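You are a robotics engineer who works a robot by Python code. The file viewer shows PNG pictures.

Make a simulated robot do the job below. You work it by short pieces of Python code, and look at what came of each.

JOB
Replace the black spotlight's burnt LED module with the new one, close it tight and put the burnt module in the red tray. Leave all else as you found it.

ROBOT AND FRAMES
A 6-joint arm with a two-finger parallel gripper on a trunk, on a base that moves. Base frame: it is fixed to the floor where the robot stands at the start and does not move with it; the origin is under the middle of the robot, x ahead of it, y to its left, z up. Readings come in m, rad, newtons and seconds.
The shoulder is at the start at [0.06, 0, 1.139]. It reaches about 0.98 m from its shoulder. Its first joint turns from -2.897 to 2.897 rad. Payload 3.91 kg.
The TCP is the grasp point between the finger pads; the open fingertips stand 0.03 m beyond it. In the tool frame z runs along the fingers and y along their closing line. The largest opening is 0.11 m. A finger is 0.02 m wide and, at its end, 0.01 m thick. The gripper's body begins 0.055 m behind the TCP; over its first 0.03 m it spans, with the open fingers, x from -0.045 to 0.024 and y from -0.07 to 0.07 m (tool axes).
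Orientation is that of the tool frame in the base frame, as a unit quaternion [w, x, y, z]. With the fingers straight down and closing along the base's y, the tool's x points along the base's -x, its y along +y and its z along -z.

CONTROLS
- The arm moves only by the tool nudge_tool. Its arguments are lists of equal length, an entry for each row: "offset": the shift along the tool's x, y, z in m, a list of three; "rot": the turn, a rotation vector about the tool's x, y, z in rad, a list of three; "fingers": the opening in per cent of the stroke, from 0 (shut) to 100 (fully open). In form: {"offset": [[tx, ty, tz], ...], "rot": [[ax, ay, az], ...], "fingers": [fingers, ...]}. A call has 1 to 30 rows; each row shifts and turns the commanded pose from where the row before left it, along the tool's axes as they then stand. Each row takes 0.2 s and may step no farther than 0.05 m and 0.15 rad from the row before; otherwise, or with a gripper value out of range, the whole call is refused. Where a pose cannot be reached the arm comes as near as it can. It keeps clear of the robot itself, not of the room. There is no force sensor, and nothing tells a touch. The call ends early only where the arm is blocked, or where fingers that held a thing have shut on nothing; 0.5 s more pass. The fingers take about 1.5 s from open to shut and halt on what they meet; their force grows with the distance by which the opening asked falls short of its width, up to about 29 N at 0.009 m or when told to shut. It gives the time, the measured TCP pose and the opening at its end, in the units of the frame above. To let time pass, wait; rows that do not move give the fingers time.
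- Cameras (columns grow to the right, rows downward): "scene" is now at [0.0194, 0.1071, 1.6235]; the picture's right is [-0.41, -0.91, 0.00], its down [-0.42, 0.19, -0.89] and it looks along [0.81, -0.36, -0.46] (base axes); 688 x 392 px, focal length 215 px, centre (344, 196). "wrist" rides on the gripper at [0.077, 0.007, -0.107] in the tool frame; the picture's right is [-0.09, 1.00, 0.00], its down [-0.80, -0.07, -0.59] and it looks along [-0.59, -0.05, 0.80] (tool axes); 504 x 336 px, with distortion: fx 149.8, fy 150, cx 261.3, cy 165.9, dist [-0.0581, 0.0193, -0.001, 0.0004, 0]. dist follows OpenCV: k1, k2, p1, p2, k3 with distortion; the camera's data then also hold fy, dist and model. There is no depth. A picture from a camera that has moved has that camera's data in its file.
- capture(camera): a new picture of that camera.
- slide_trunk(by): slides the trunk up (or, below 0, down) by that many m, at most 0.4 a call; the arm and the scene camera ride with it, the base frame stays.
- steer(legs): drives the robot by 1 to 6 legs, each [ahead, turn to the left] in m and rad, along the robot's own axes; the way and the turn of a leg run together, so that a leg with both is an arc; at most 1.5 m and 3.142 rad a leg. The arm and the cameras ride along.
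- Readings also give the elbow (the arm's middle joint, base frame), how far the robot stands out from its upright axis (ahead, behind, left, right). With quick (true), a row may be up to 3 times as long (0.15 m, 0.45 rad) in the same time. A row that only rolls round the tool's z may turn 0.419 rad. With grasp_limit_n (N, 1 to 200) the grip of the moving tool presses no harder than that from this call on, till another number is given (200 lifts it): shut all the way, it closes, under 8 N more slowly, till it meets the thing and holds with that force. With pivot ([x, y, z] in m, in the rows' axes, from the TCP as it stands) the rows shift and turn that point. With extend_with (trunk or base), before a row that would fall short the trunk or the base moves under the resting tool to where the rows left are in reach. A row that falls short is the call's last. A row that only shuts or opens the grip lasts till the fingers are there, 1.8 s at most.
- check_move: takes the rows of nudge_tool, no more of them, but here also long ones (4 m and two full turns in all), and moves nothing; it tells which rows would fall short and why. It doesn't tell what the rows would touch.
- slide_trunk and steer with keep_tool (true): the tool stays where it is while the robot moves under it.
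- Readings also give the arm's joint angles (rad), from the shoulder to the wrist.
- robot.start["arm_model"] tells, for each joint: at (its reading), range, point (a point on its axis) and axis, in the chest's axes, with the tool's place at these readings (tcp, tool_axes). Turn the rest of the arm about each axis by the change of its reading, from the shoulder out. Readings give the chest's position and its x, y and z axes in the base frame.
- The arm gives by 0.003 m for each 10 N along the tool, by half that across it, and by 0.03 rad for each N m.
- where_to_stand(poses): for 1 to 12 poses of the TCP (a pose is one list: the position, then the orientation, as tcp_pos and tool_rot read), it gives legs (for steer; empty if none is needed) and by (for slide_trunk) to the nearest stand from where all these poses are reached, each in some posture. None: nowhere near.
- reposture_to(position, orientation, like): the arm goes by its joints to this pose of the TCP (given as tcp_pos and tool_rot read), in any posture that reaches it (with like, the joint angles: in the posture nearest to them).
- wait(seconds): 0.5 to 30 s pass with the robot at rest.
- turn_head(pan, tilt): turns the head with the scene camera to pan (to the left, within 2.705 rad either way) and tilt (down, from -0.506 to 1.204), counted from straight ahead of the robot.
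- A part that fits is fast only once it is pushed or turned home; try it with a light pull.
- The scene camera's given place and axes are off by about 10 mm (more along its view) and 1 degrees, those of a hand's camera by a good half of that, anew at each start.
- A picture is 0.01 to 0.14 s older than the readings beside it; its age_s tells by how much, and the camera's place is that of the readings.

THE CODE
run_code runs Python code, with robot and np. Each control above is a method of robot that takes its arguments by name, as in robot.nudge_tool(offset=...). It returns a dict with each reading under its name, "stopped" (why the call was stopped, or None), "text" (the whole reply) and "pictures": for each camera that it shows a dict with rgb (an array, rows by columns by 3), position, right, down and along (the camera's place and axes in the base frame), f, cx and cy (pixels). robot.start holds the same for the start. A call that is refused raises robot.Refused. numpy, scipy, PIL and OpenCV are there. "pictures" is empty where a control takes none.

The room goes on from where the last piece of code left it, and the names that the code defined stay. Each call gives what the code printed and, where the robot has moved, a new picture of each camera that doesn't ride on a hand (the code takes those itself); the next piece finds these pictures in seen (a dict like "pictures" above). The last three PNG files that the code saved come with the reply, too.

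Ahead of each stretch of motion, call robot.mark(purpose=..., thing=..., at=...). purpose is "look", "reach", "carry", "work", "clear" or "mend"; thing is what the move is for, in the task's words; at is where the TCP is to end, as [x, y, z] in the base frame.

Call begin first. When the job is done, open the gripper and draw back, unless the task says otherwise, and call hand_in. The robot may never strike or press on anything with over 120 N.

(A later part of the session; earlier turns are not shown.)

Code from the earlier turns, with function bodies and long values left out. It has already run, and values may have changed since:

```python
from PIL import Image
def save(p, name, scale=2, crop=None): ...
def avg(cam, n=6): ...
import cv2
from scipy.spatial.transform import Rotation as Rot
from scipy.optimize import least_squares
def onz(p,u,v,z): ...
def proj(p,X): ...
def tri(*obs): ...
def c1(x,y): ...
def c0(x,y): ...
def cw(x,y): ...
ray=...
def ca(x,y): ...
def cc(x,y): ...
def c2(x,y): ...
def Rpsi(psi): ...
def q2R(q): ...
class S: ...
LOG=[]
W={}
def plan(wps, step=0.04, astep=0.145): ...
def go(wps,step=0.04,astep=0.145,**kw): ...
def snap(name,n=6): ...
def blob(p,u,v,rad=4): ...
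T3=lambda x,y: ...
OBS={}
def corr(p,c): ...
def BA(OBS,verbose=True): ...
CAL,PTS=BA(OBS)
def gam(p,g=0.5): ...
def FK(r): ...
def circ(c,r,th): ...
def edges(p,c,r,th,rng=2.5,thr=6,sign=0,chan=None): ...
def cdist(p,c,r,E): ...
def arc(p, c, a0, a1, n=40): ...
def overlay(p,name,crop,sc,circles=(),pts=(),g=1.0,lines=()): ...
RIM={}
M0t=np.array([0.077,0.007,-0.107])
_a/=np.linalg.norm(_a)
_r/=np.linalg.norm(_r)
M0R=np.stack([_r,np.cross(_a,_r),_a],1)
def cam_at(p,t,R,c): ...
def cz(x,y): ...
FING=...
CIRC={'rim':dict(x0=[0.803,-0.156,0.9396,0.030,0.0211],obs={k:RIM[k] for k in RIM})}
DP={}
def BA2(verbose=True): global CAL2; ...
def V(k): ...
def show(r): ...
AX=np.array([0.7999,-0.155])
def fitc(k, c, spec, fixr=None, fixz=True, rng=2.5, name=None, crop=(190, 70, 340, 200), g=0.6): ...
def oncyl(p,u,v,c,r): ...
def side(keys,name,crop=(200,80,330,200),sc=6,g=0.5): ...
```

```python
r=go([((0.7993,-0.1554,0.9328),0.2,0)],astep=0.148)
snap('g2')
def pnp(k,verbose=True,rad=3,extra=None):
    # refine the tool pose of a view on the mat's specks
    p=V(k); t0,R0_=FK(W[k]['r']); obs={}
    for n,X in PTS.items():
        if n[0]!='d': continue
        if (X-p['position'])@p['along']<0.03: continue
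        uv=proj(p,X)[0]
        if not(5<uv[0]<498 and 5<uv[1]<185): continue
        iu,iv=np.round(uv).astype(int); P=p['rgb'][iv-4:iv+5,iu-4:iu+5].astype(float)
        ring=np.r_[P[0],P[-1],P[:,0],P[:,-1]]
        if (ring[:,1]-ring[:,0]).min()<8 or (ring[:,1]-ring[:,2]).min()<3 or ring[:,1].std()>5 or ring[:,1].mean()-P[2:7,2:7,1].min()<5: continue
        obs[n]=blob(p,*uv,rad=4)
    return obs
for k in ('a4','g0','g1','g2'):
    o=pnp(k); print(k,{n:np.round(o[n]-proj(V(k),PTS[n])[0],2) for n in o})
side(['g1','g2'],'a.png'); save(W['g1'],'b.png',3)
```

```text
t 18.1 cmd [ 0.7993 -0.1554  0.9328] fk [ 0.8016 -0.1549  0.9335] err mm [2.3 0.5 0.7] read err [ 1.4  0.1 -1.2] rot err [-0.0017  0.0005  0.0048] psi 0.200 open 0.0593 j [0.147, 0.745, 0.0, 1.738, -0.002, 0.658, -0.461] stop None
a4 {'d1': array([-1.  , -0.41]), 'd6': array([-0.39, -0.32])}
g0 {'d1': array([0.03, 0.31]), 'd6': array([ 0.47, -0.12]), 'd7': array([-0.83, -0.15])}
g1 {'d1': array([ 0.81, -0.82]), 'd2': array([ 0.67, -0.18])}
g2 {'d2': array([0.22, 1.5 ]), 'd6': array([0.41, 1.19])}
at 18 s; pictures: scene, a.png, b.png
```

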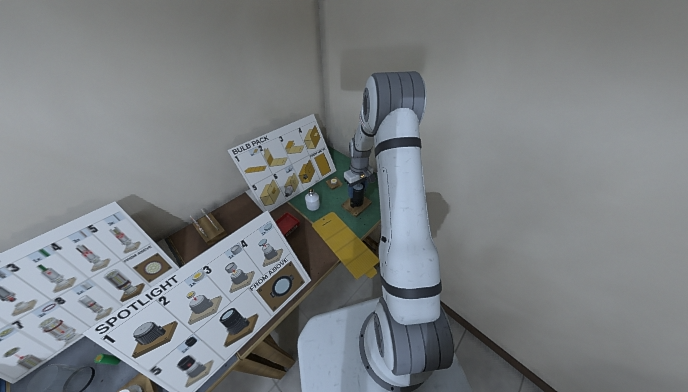

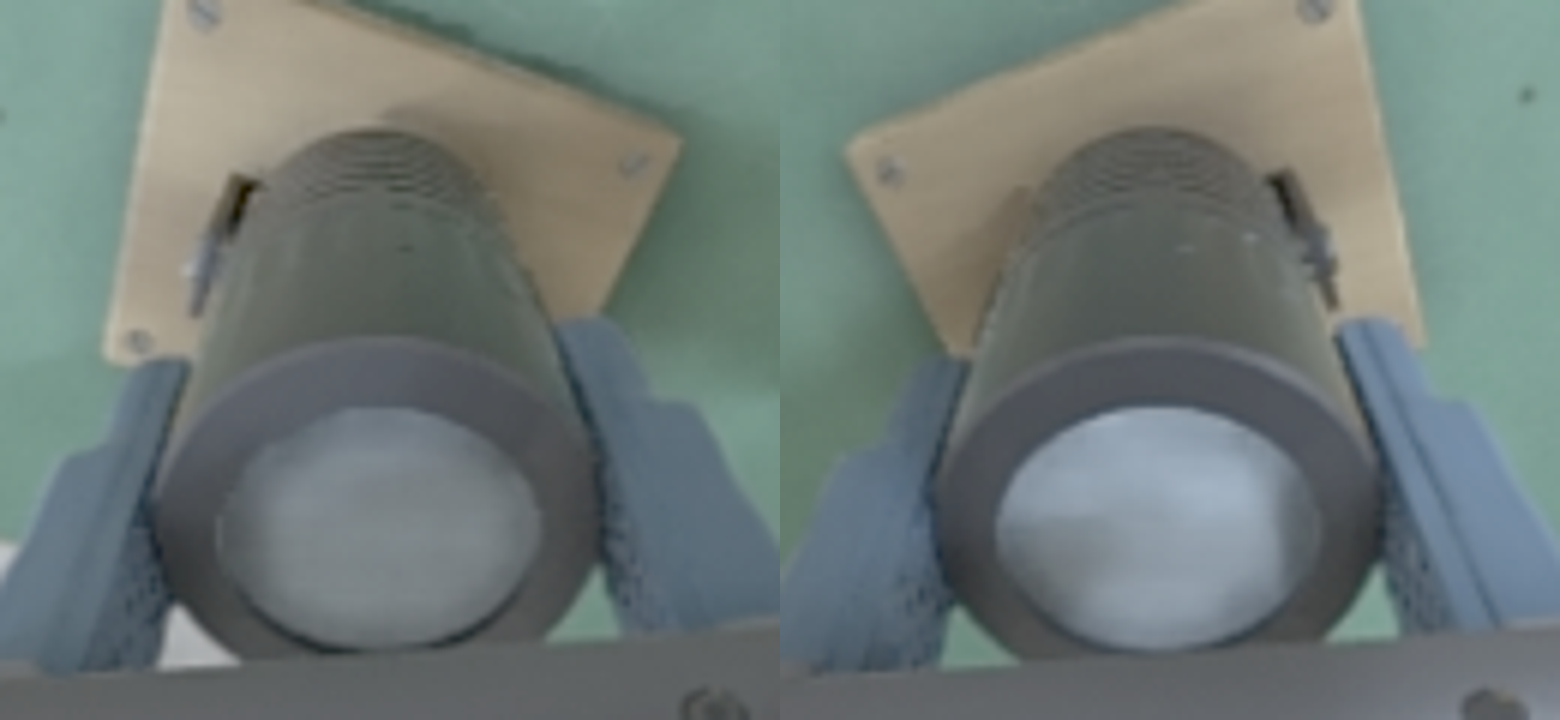

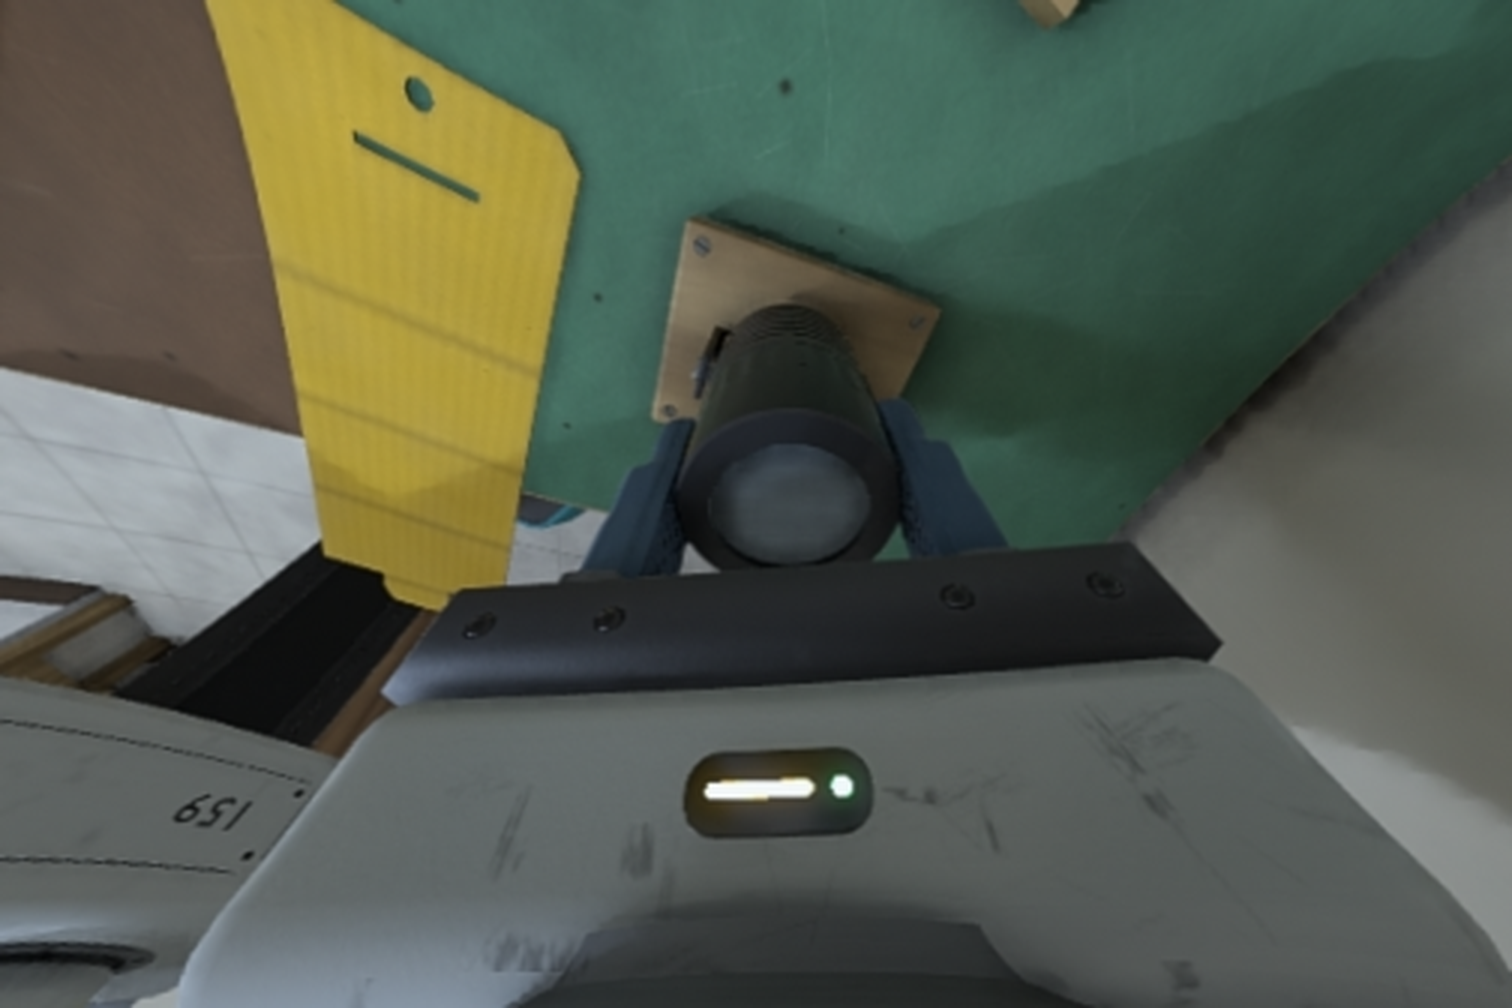

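```python
r=go([((0.7993,-0.1554,0.936),2.58,0)],astep=0.148)
snap('g3')
for k in ('g3',):
    o=pnp(k); print(k,{n:np.round(o[n]-proj(V(k),PTS[n])[0],2) for n in o})
side(['g0','g3'],'a.png'); save(W['g3'],'b.png',3)
for k in ('a4','g0','g1','g2','g3'):
    t,R=FK(W[k]['r']); print(k,t,W[k]['r']['tcp_pos'],W[k]['position']-R@M0t)
print(r['text'])
```

```text
t 21.8 cmd [ 0.7993 -0.1554  0.936 ] fk [ 0.8001 -0.1555  0.9331] err mm [ 0.8 -0.1 -2.9] read err [-0.1  1.8 -4.3] rot err [-0.0018 -0.0022 -0.0002] psi 2.580 open 0.0593 j [0.147, 0.74, 0.0, 1.747, -0.002, 0.651, -2.836] stop None
g3 {'d1': array([-0.18, -0.05]), 'd6': array([-0.11,  0.01])}
a4 [ 0.8012 -0.1549  0.9294] [0.7998, -0.156, 0.9296] [ 0.8023 -0.1553  0.9299]
g0 [ 0.7996 -0.1546  0.9294] [0.7993, -0.1547, 0.9303] [ 0.8013 -0.1544  0.9299]
g1 [ 0.8008 -0.1554  0.9308] [0.8009, -0.1548, 0.9293] [ 0.8012 -0.1545  0.9296]
g2 [ 0.8016 -0.1549  0.9335] [0.8007, -0.1553, 0.9316] [ 0.8014 -0.155   0.9313]
g3 [ 0.8001 -0.1555  0.9331] [0.7992, -0.1536, 0.9317] [ 0.8017 -0.1546  0.933 ]
time: 21.8
tcp_pos: [0.7992, -0.1536, 0.9317]
tool_rot: [0.0, 0.961, -0.277, 0.001]
opening: 0.0593
joint angles: [0.147, 0.74, 0.0, 1.747, -0.002, 0.651, -2.836]
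elbow: [0.5485, -0.0899, 1.4062]
joints allow a turn about the tool's z of: [5.76, -0.175]
trunk travel left (down, up): [-0.564, 0.046]
robot x, y, heading: [0.2067, -0.0036, -0.109]
stands out: [0.702, 0.26, 0.263, 0.263]
chest position: [0.2054, -0.0075, 1.1392]
chest axes: [[0.9939, -0.1106, -0.0011], [0.1106, 0.9939, 0.0002], [0.0011, -0.0003, 1.0]]
head pan, tilt: [-0.251, 0.85]
at 22 s; pictures: scene, a.png, b.png
```

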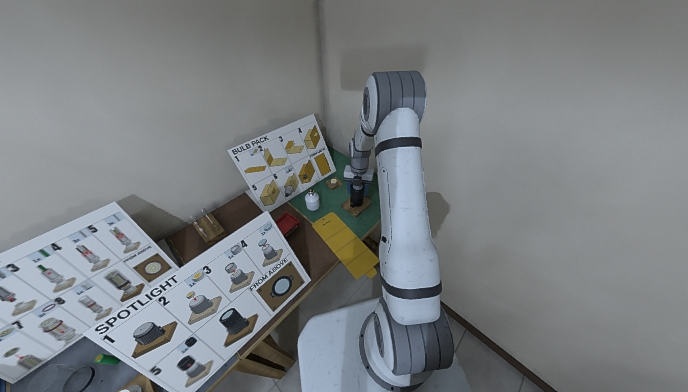

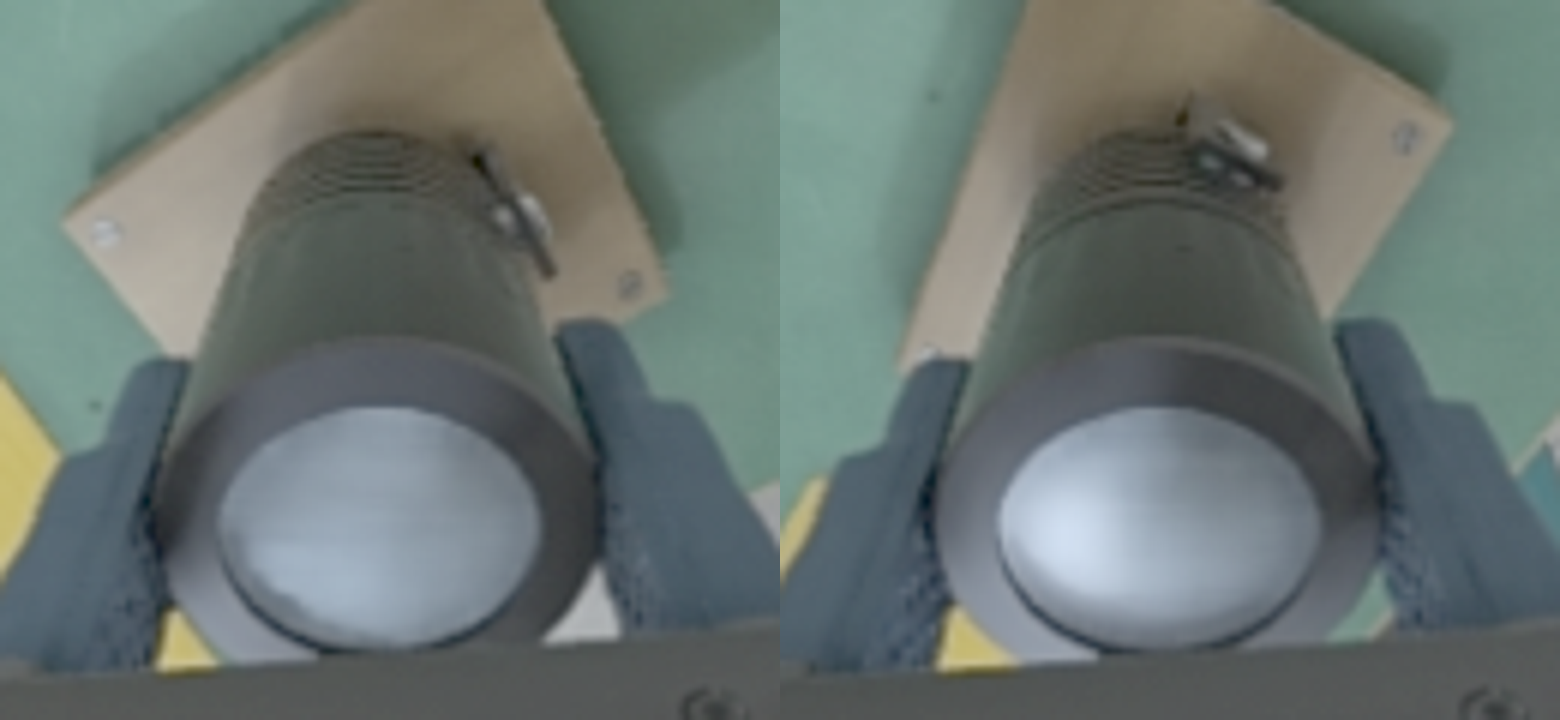

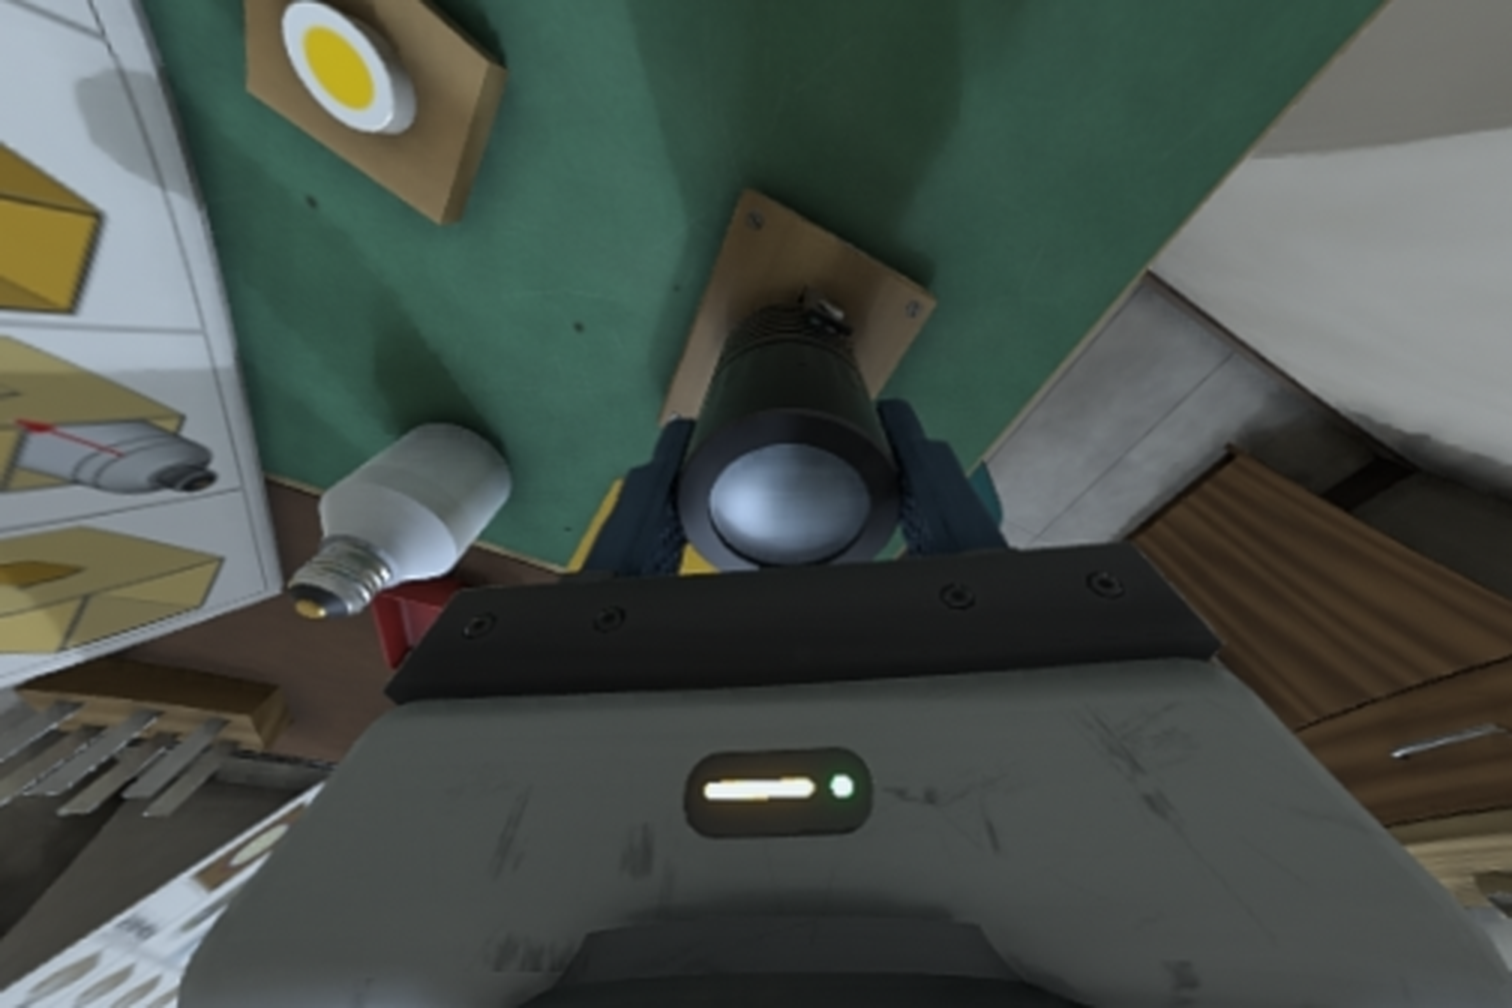

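```python
for p_,psi_,r_ in LOG: print(p_,round(psi_,2),r_['chest position'],r_['chest axes'][2],r_['elbow'],r_['tcp_pos'])
```

```text
[ 0.745 -0.145  1.04 ] -0.8 [0.2043, -0.0064, 1.138] [0.0, 0.0, 1.0] [0.4681, -0.0706, 1.4812] [0.7454, -0.1444, 1.0414]
[ 0.79  -0.152  1.01 ] -1.95 [0.2046, -0.0064, 1.138] [0.0002, 0.0, 1.0] [0.5093, -0.0738, 1.4506] [0.7912, -0.15, 1.0109]
[ 0.8027 -0.1543  0.98  ] -3.15 [0.2047, -0.0065, 1.138] [0.0004, -0.0001, 1.0] [0.5352, -0.0854, 1.4276] [0.8026, -0.1544, 0.9793]
[ 0.7998 -0.1556  0.931 ] -3.15 [0.2045, -0.0063, 1.138] [0.0001, 0.0001, 1.0] [0.5556, -0.0925, 1.4047] [0.7998, -0.156, 0.9296]
[ 0.7993 -0.1554  0.931 ] -3.15 [0.2044, -0.0064, 1.138] [0.0001, 0.0, 1.0] [0.55, -0.0884, 1.409] [0.7993, -0.1547, 0.9303]
[ 0.7993 -0.1554  0.9313] -2.28 [0.2049, -0.0062, 1.138] [0.0005, 0.0002, 1.0] [0.5514, -0.0893, 1.4068] [0.8009, -0.1548, 0.9293]
[ 0.7993 -0.1554  0.9328] 0.2 [0.2052, -0.0063, 1.1399] [0.001, 0.0003, 1.0] [0.5535, -0.0911, 1.4091] [0.8007, -0.1553, 0.9316]
[ 0.7993 -0.1554  0.936 ] 2.58 [0.2054, -0.0075, 1.1392] [0.0011, -0.0003, 1.0] [0.5485, -0.0899, 1.4062] [0.7992, -0.1536, 0.9317]
at 22 s; pictures: none, as the robot has not moved
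```

```python
def gray(p): return cv2.cvtColor(gam(p,0.7),cv2.COLOR_RGB2GRAY)
def relmove(k0,k1,zpl=0.825,held=(215,108,315,190)):
    p0=V(k0); g0,g1=gray(W[k0]),gray(W[k1]); m=np.zeros_like(g0); m[6:150,6:-6]=255; m[125:,180:350]=0; m[held[1]:held[3],held[0]:held[2]]=0
    f=cv2.goodFeaturesToTrack(g0,80,0.01,6,mask=m); f1,st,_=cv2.calcOpticalFlowPyrLK(g0,g1,f,None,winSize=(13,13),maxLevel=2)
    f,f1=f[st[:,0]==1,0],f1[st[:,0]==1,0]; X=np.array([onz(p0,u,v,zpl) for u,v in f])
    a_=X[:,:2]@[0.894,0.448]; b_=X[:,:2]@[-0.448,0.894]; ok=(a_>0.52)&(a_<0.86)&(b_>-0.71); X,f1=X[ok],f1[ok]
    res=lambda a: np.r_[((proj(cam_at(p0,p0['t']+a[:3],Rot.from_rotvec(a[3:]).as_matrix()@p0['R'],CAL2),X)-f1)/0.1).ravel(),a[3:5]/0.005]
    s_=least_squares(res,np.zeros(6),loss='soft_l1',x_scale=.001); s_=least_squares(res,s_.x,loss='cauchy',x_scale=.001)
    print('moved mm',np.round(s_.x[:3]*1000,2),'rot',s_.x[3:],'n',len(X),'med res px %.2f'%(np.median(abs(s_.fun))*.1)); return s_.x
r=go([((0.7993,-0.1554,0.939),None,0)])
snap('g4'); relmove('g3','g4'); print(r['chest position'],r['chest axes'][2])
side(['g3','g4'],'a.png')
```

```text
t 22.2 cmd [ 0.7993 -0.1554  0.939 ] fk [ 0.8006 -0.1548  0.9327] err mm [ 1.3  0.6 -6.3] read err [-0.1  1.8 -7.3] rot err [-0.0017 -0.0016  0.0018] psi 2.580 open 0.0593 j [0.147, 0.738, 0.0, 1.749, -0.002, 0.651, -2.838] stop None
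moved mm [ 0.62 -1.22  0.12] rot [0.0125 0.0054 0.003 ] n 38 med res px 0.25
[0.2066, -0.0069, 1.1385] [0.0017, -0.0004, 1.0]
at 22 s; pictures: scene, a.png
```

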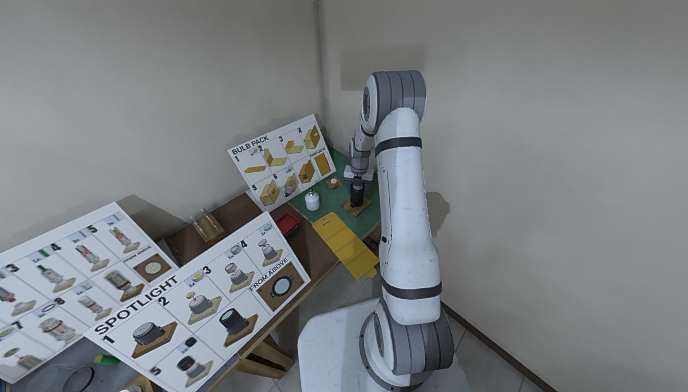

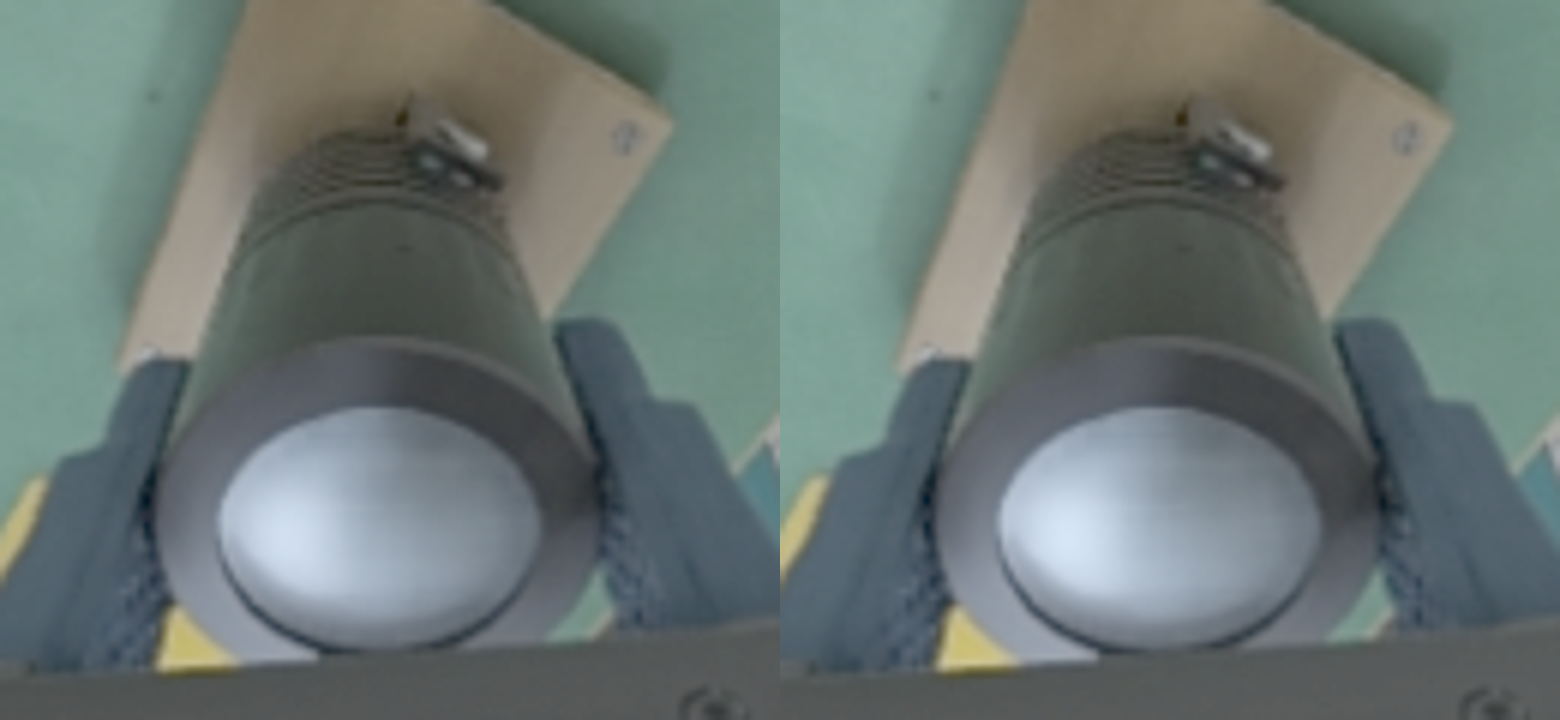

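```python
for uv in [(10,10),(100,20),(490,30),(250,100)]:
    p=V('g3'); o,d=ray(p,*uv); print(uv,proj(p,o+d*.2))
def go2(parts,**kw):
    # parts: list of (waypoints, step, astep) joined into one call
    rows=dict(offset=[],rot=[],fingers=[]); keep=(S.p.copy(),S.psi,S.f)
    for wps,st,ast in parts:
        rw,S.p,S.psi,S.f=plan(wps,st,ast)
        for k in rows: rows[k]+=rw[k]
    try: r=robot.nudge_tool(**rows,**kw)
    except Exception:
        S.p,S.psi,S.f=keep; raise
    S.R=Rpsi(S.psi); S.last=r; LOG.append((S.p.copy(),S.psi,{k:v for k,v in r.items() if k!='pictures'})); show(r)
    if r['stopped']: print(r['text'])
    return r
r=go([((0.7993,-0.1554,0.934),None,0),(None,None,66),(None,-3.15,66)],astep=0.415)
snap('g5')
c,rs,Es=fitc('g5',[*AX,0.9456],[(0.0205,-60,60)],fixr=True,name='a.png')
```

```text
(10, 10) [[9.9696 9.9923]]
(100, 20) [[99.9899 19.9978]]
(490, 30) [[490.0155  30.0002]]
(250, 100) [[250.0048 100.0042]]
t 26.1 cmd [ 0.7993 -0.1554  0.934 ] fk [ 0.8004 -0.1542  0.934 ] err mm [ 1.1  1.2 -0. ] read err [0.8 0.4 0. ] rot err [ 0.0026  0.0029 -0.0033] psi -3.150 open 0.073 j [0.148, 0.744, 0.0, 1.738, 0.003, 0.663, 2.892] stop None
fit [ 0.8003 -0.1543  0.9456] r [0.0205] in tool mm [ -0.18   0.01 -11.62] rms 0.26 [24]
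at 26 s; pictures: scene, a.png
```

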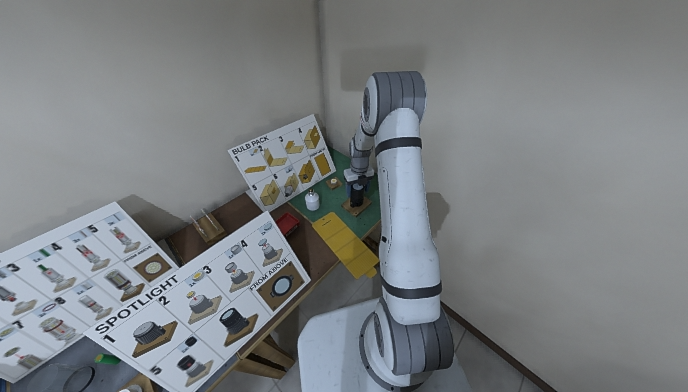

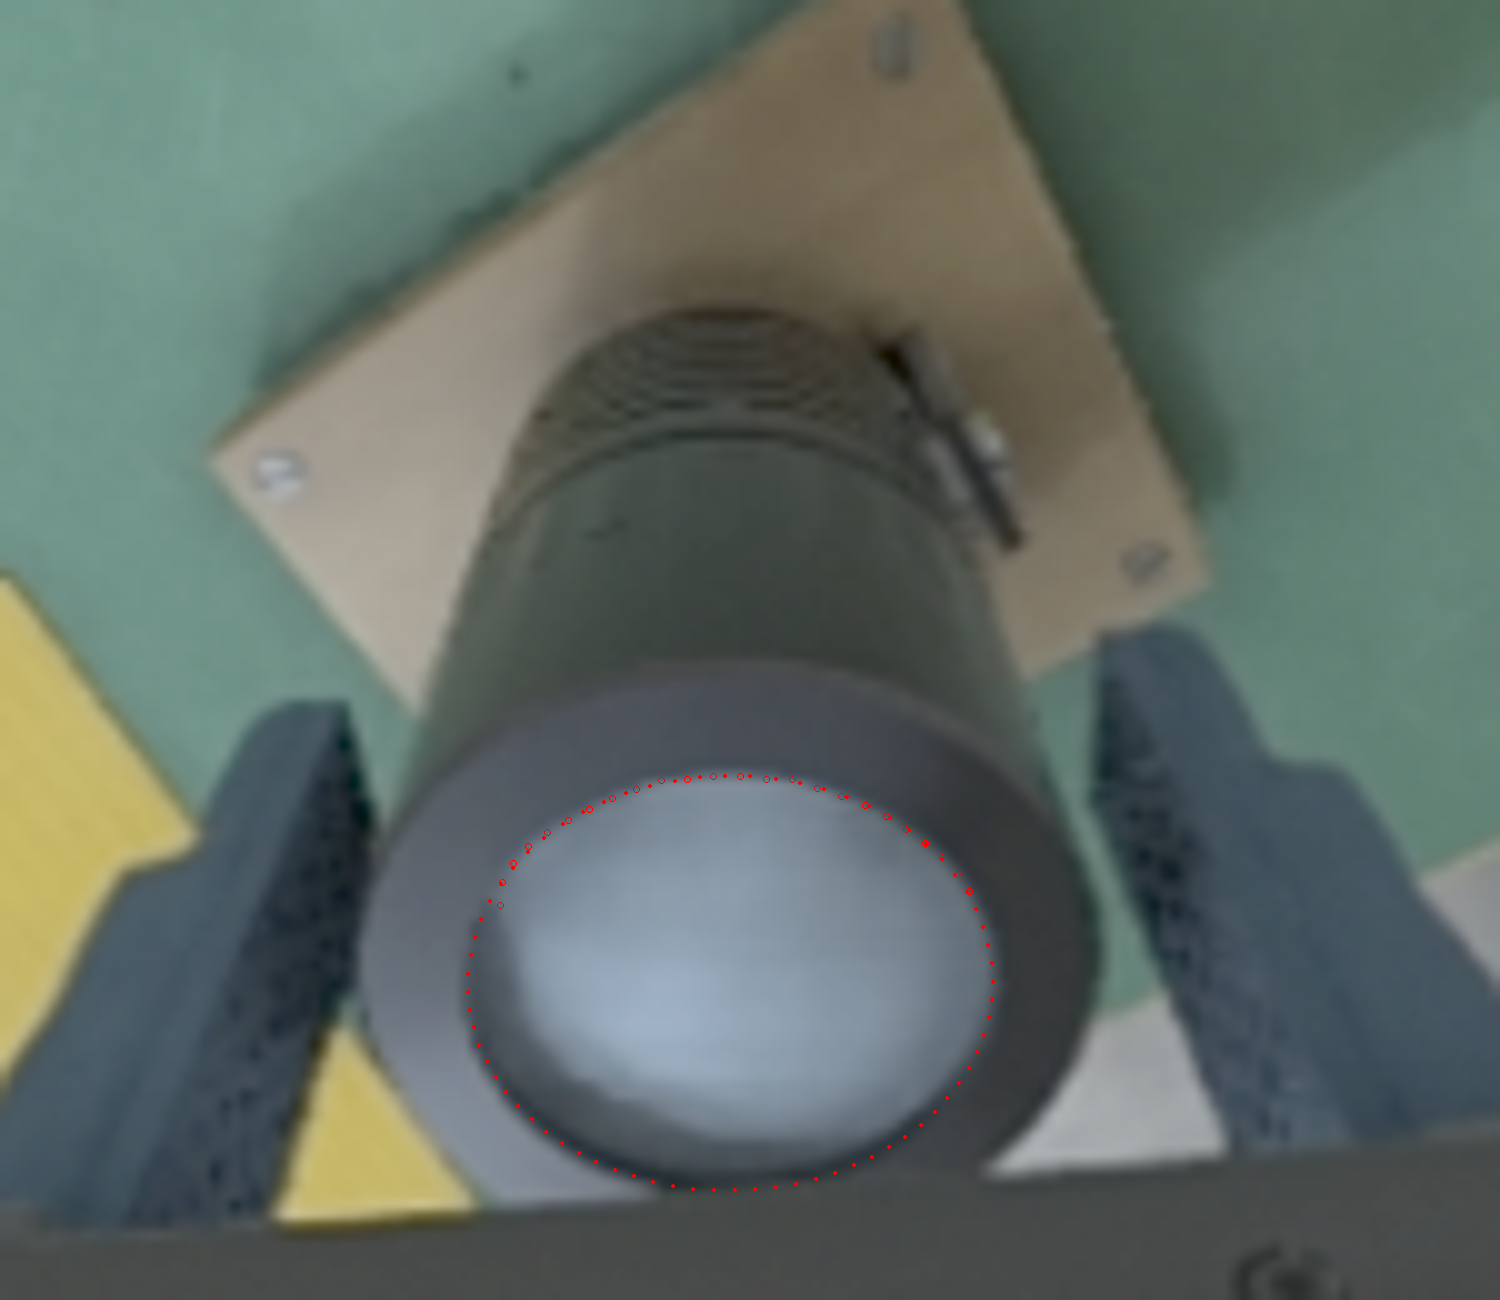

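```python
r=go([(None,None,0),((0.7993,-0.1554,0.9385),-0.3,0)],astep=0.148)
snap('g6'); print(r['chest position'],r['chest axes'][2])
def est(k):
    t,R=FK(W[k]['r']); c=W[k]['position']-R@M0t; m=(t+np.array(W[k]['r']['tcp_pos'])+c)/3; print(k,'fk',t,'read',W[k]['r']['tcp_pos'],'cam',c,'mean',m); return m
est('g5'); est('g6')
side(['g2','g6'],'a.png')
```

```text
t 31.1 cmd [ 0.7993 -0.1554  0.9385] fk [ 0.8012 -0.1553  0.9346] err mm [ 1.9  0.1 -3.9] read err [ 1.2 -0.6 -3.7] rot err [-0.0043 -0.0034  0.001 ] psi -0.300 open 0.0591 j [0.147, 0.738, 0.0, 1.744, -0.005, 0.654, 0.045] stop None
[0.2055, -0.0065, 1.139] [0.0014, -0.0001, 1.0]
g5 fk [ 0.8004 -0.1542  0.934 ] read [0.8001, -0.155, 0.934] cam [ 0.8004 -0.1555  0.9328] mean [ 0.8003 -0.1549  0.9336]
g6 fk [ 0.8012 -0.1553  0.9346] read [0.8005, -0.156, 0.9348] cam [ 0.8027 -0.1557  0.9334] mean [ 0.8015 -0.1557  0.9343]
at 31 s; pictures: scene, a.png
```

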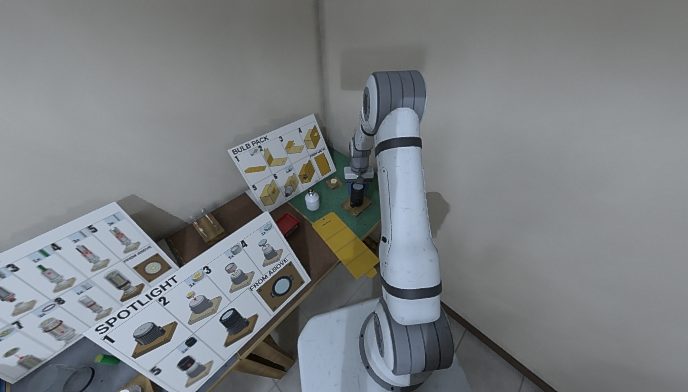

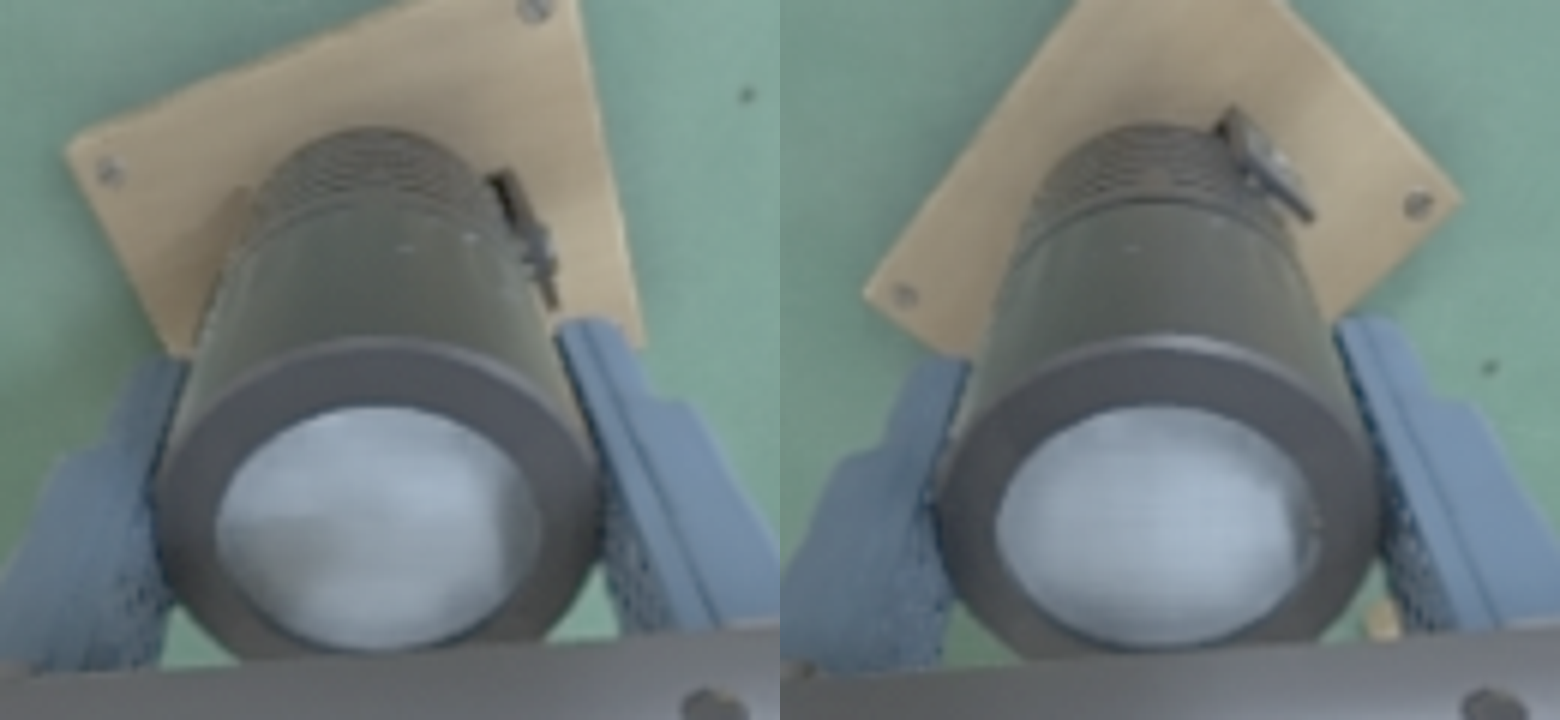

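```python
r=go([((0.7993,-0.1554,0.940),2.58,0)],astep=0.148)
snap('g7'); print(r['chest position'],r['chest axes'][2]); est('g7')
side(['g3','g7'],'a.png')
```

```text
t 35.4 cmd [ 0.7993 -0.1554  0.94  ] fk [ 0.8001 -0.154   0.9354] err mm [ 0.8  1.4 -4.6] read err [ 1.   1.9 -5.3] rot err [ 0.0039 -0.0008 -0.0015] psi 2.580 open 0.0591 j [0.148, 0.737, 0.0, 1.744, 0.007, 0.66, -2.843] stop None
[0.2051, -0.0063, 1.139] [0.001, 0.0001, 1.0]
g7 fk [ 0.8001 -0.154   0.9354] read [0.8003, -0.1535, 0.9347] cam [ 0.8005 -0.1542  0.9338] mean [ 0.8003 -0.1539  0.9347]
at 35 s; pictures: scene, a.png
```

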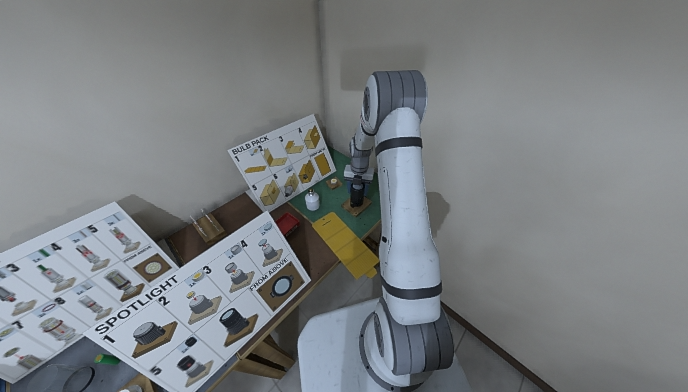

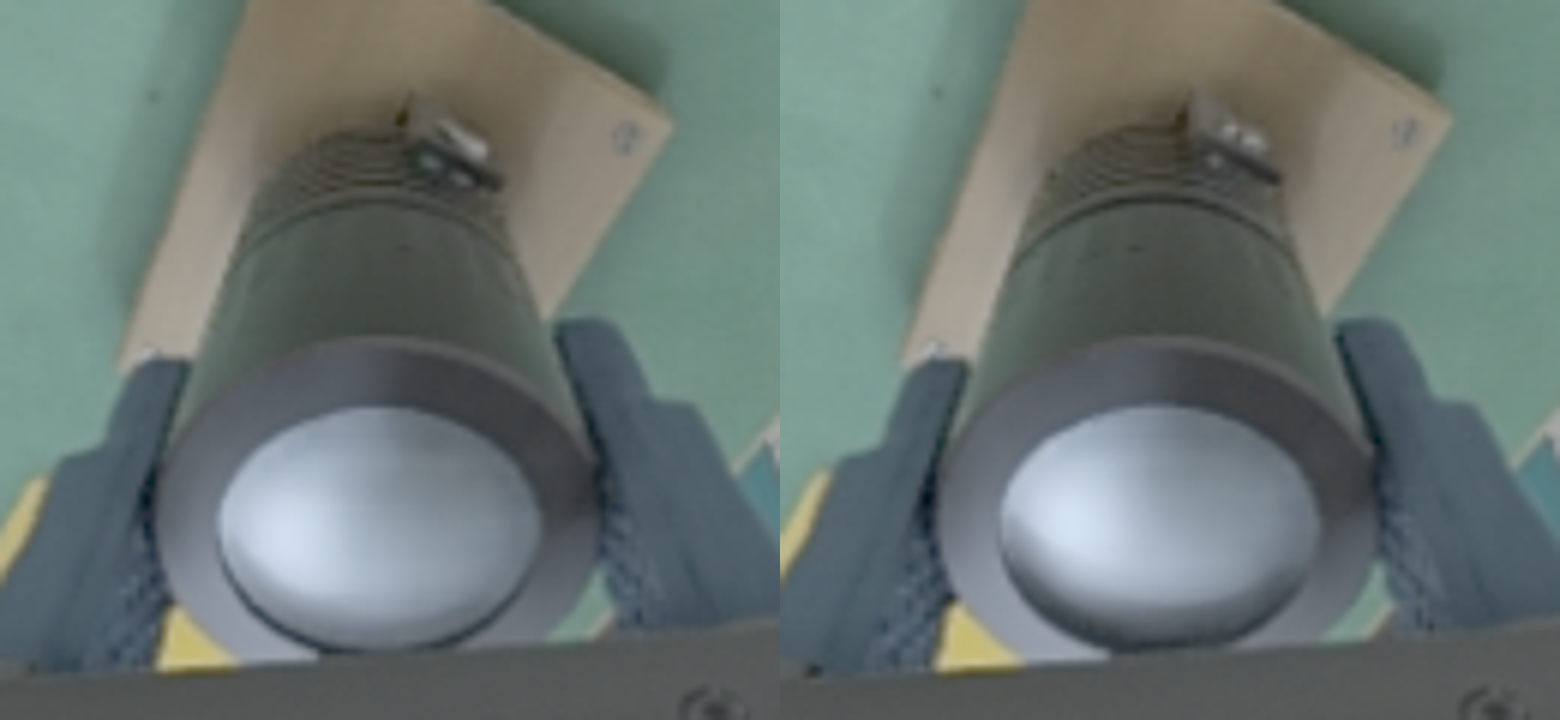

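```python
relmove('g3','g7')
r=go([((0.7993,-0.1554,0.9355),None,0),(None,None,66),(None,-3.15,66)],astep=0.415)
snap('g8'); est('g8')
c,rs,Es=fitc('g8',[*AX,0.9473],[(0.0205,-50,50)],fixr=True)
r=go([(None,None,0),((0.7993,-0.1554,0.940),-0.3,0)],astep=0.148)
snap('g9'); print(r['chest position'],r['chest axes'][2]); est('g9'); relmove('g6','g9')
side(['g6','g9'],'a.png')
```

```text
moved mm [ 0.18 -0.03  2.74] rot [ 0.0048  0.0014 -0.0019] n 39 med res px 0.15
t 39.1 cmd [ 0.7993 -0.1554  0.9355] fk [ 0.8008 -0.1542  0.9382] err mm [1.5 1.2 2.7] read err [0.1 2.  0.2] rot err [ 0.0039  0.0025 -0.0049] psi -3.150 open 0.0733 j [0.148, 0.738, 0.0, 1.74, 0.005, 0.667, 2.892] stop None
g8 fk [ 0.8008 -0.1542  0.9382] read [0.7994, -0.1534, 0.9357] cam [ 0.8012 -0.1548  0.9345] mean [ 0.8005 -0.1541  0.9361]
fit [ 0.8003 -0.1547  0.9473] r [0.0205] in tool mm [-0.5   0.41 -9.12] rms 0.13 [20]
t 44.3 cmd [ 0.7993 -0.1554  0.94  ] fk [ 0.8026 -0.1545  0.9384] err mm [ 3.3  0.9 -1.6] read err [ 2.3 -0.2 -3. ] rot err [-0.0049 -0.0018 -0.0024] psi -0.300 open 0.0595 j [0.145, 0.737, 0.0, 1.74, -0.007, 0.661, 0.052] stop None
[0.2059, -0.0064, 1.1408] [0.0007, -0.0002, 1.0]
g9 fk [ 0.8026 -0.1545  0.9384] read [0.8016, -0.1556, 0.937] cam [ 0.8017 -0.1553  0.9362] mean [ 0.802  -0.1552  0.9372]
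moved mm [-0.57  0.04  2.82] rot [-0.002  -0.0064 -0.0033] n 52 med res px 0.20
at 44 s; pictures: scene, a.png
```

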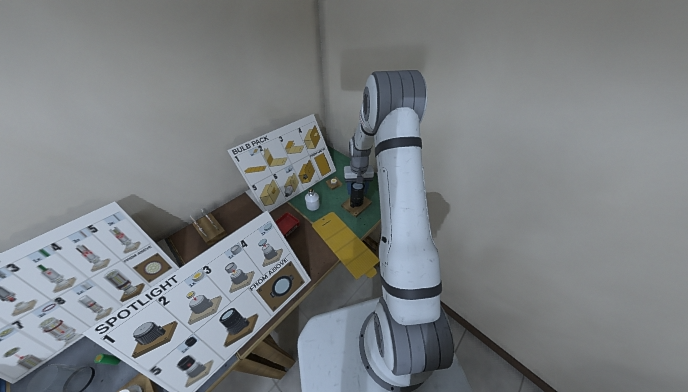

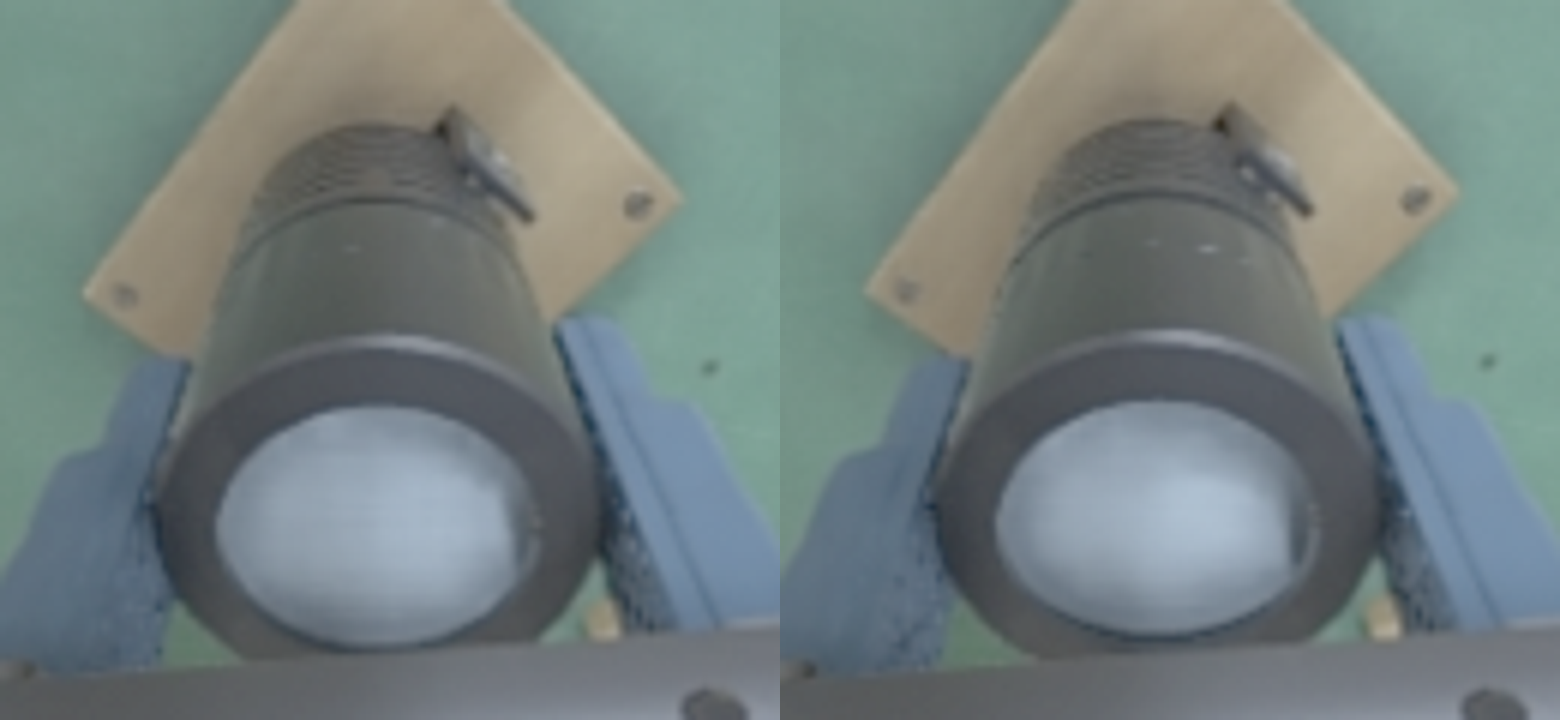

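```python
for k in ('g0','g2','g3','g5','g6','g7','g8','g9'):
    p=V(k); print(k,end=' ')
    fitc(k,p['t']+[0,0,0.012],[(0.0205,-60,60),(0.0293,95,112),(0.0293,-112,-95)],fixr=True,fixz=False)
side(['g5','g8'],'a.png'); side(['g7','g9'],'b.png')
```

```text
g0 fit [ 0.7992 -0.1547  0.9412] r [0.0205 0.0293 0.0293] in tool mm [ -0.42   0.11 -11.72] rms 0.32 [24, 8, 8]
g2 fit [ 0.8017 -0.1549  0.9459] r [0.0205 0.0293 0.0293] in tool mm [ -0.02  -0.07 -12.34] rms 0.25 [24, 8, 8]
g3 fit [ 0.7997 -0.1555  0.9451] r [0.0205 0.0293 0.0293] in tool mm [ -0.31   0.16 -12.01] rms 0.26 [24, 7, 8]
g5 fit [ 0.8002 -0.154   0.9454] r [0.0205 0.0293 0.0293] in tool mm [ -0.22  -0.27 -11.44] rms 0.28 [23, 8, 8]
g6 fit [ 0.8016 -0.1555  0.9458] r [0.0205 0.0293 0.0293] in tool mm [ -0.52  -0.1  -11.11] rms 0.22 [24, 8, 8]
g7 fit [ 0.7996 -0.1539  0.9467] r [0.0205 0.0293 0.0293] in tool mm [ -0.51   0.17 -11.24] rms 0.26 [24, 8, 8]
g8 fit [ 0.8011 -0.1545  0.9488] r [0.0205 0.0293 0.0293] in tool mm [  0.36   0.24 -10.64] rms 0.25 [23, 7, 8]
g9 fit [ 0.8027 -0.1546  0.9488] r [0.0205 0.0293 0.0293] in tool mm [ -0.17  -0.08 -10.45] rms 0.15 [24, 8, 7]
at 44 s; pictures: a.png, b.png
```

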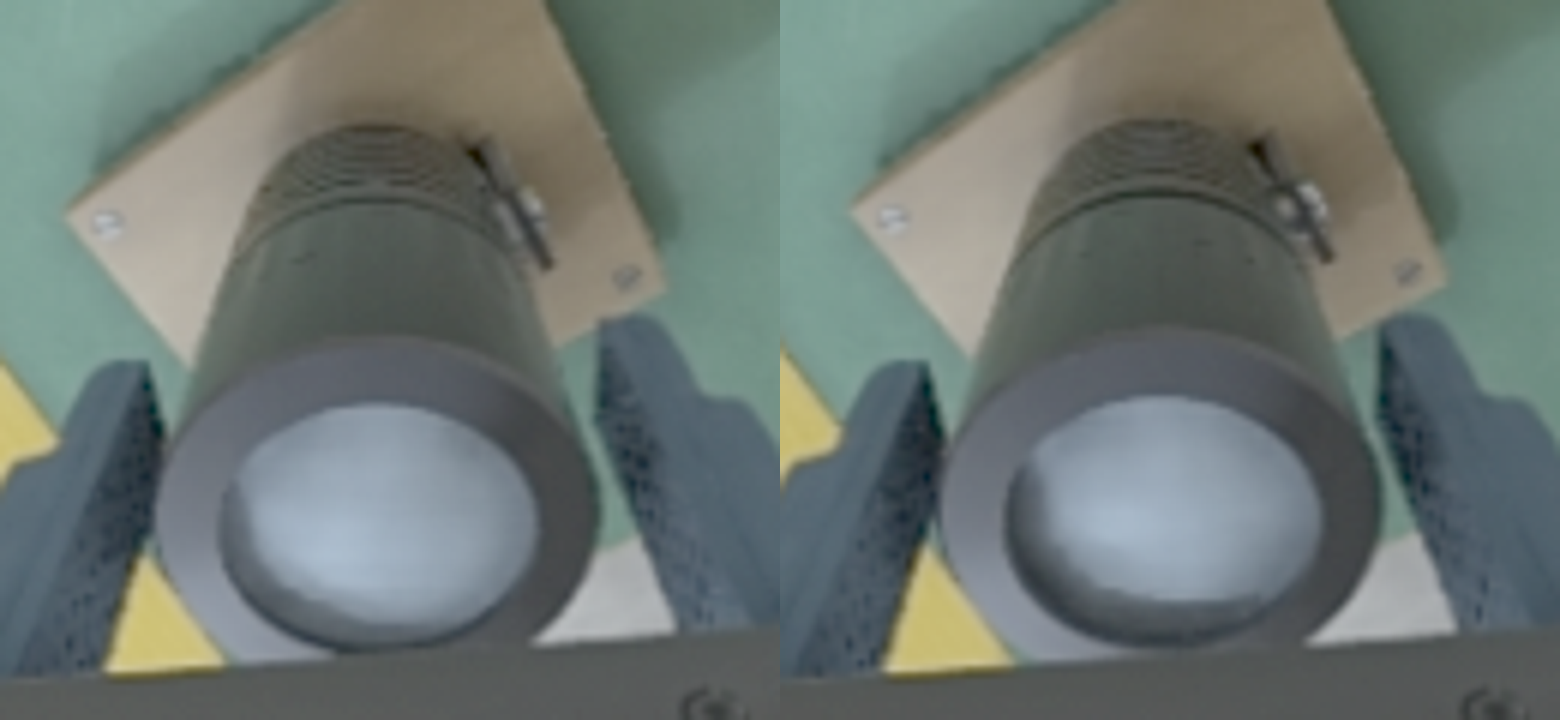

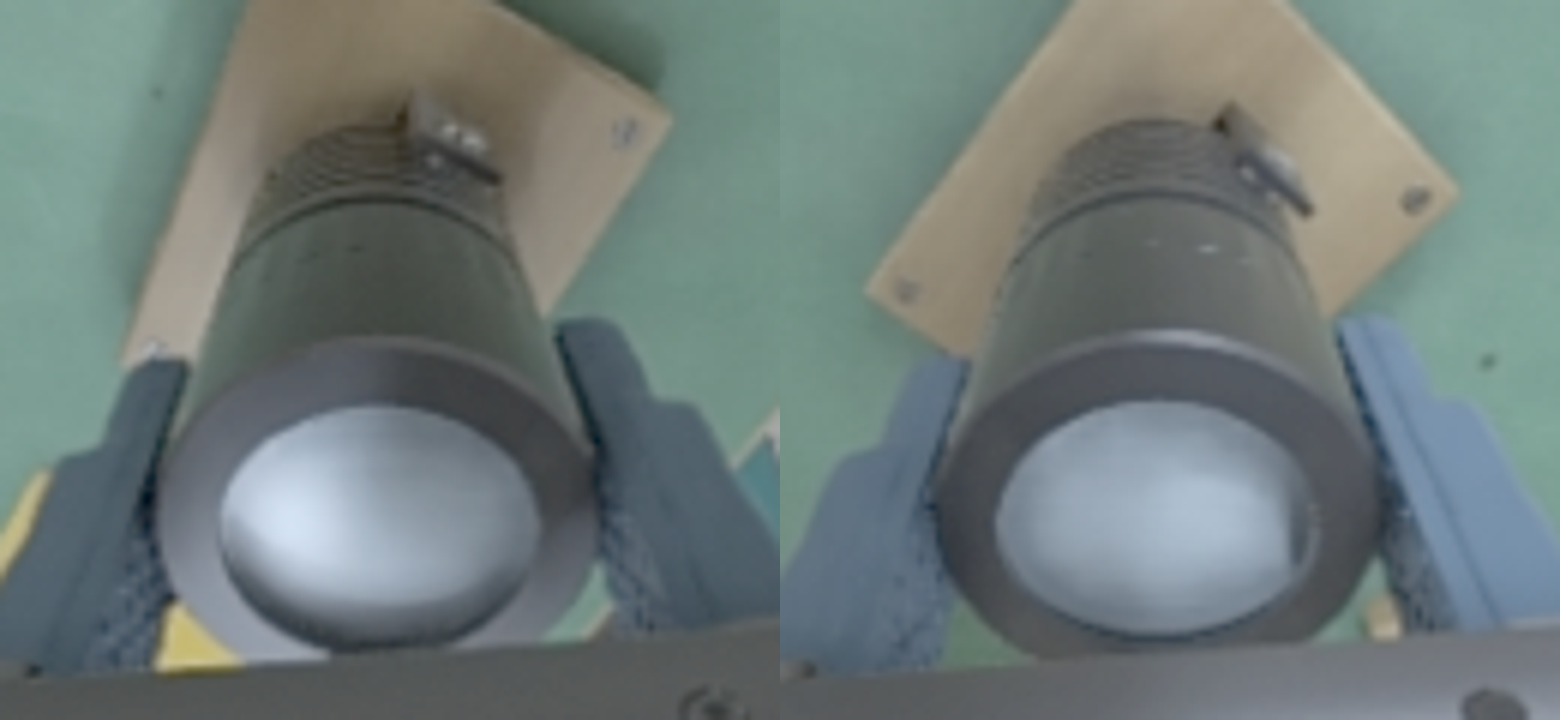

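```python
r=go([((0.7993,-0.1554,0.9435),2.58,0)],astep=0.148)
snap('g10'); print(r['chest position'],r['chest axes'][2]); est('g10'); relmove('g7','g10')
side(['g7','g10'],'a.png')
```

```text
t 48.7 cmd [ 0.7993 -0.1554  0.9435] fk [ 0.801  -0.1543  0.9385] err mm [ 1.7  1.1 -5. ] read err [ 1.4  0.9 -5.6] rot err [ 0.0037 -0.0005 -0.0014] psi 2.580 open 0.0595 j [0.148, 0.731, 0.0, 1.745, 0.007, 0.665, -2.843] stop None
[0.2063, -0.0067, 1.1392] [0.0013, 0.0002, 1.0]
g10 fk [ 0.801  -0.1543  0.9385] read [0.8007, -0.1545, 0.9379] cam [ 0.8006 -0.1542  0.9384] mean [ 0.8007 -0.1543  0.9383]
moved mm [ 0.18 -0.91  3.29] rot [ 0.0093  0.0063 -0.    ] n 40 med res px 0.31
at 49 s; pictures: scene, a.png
```

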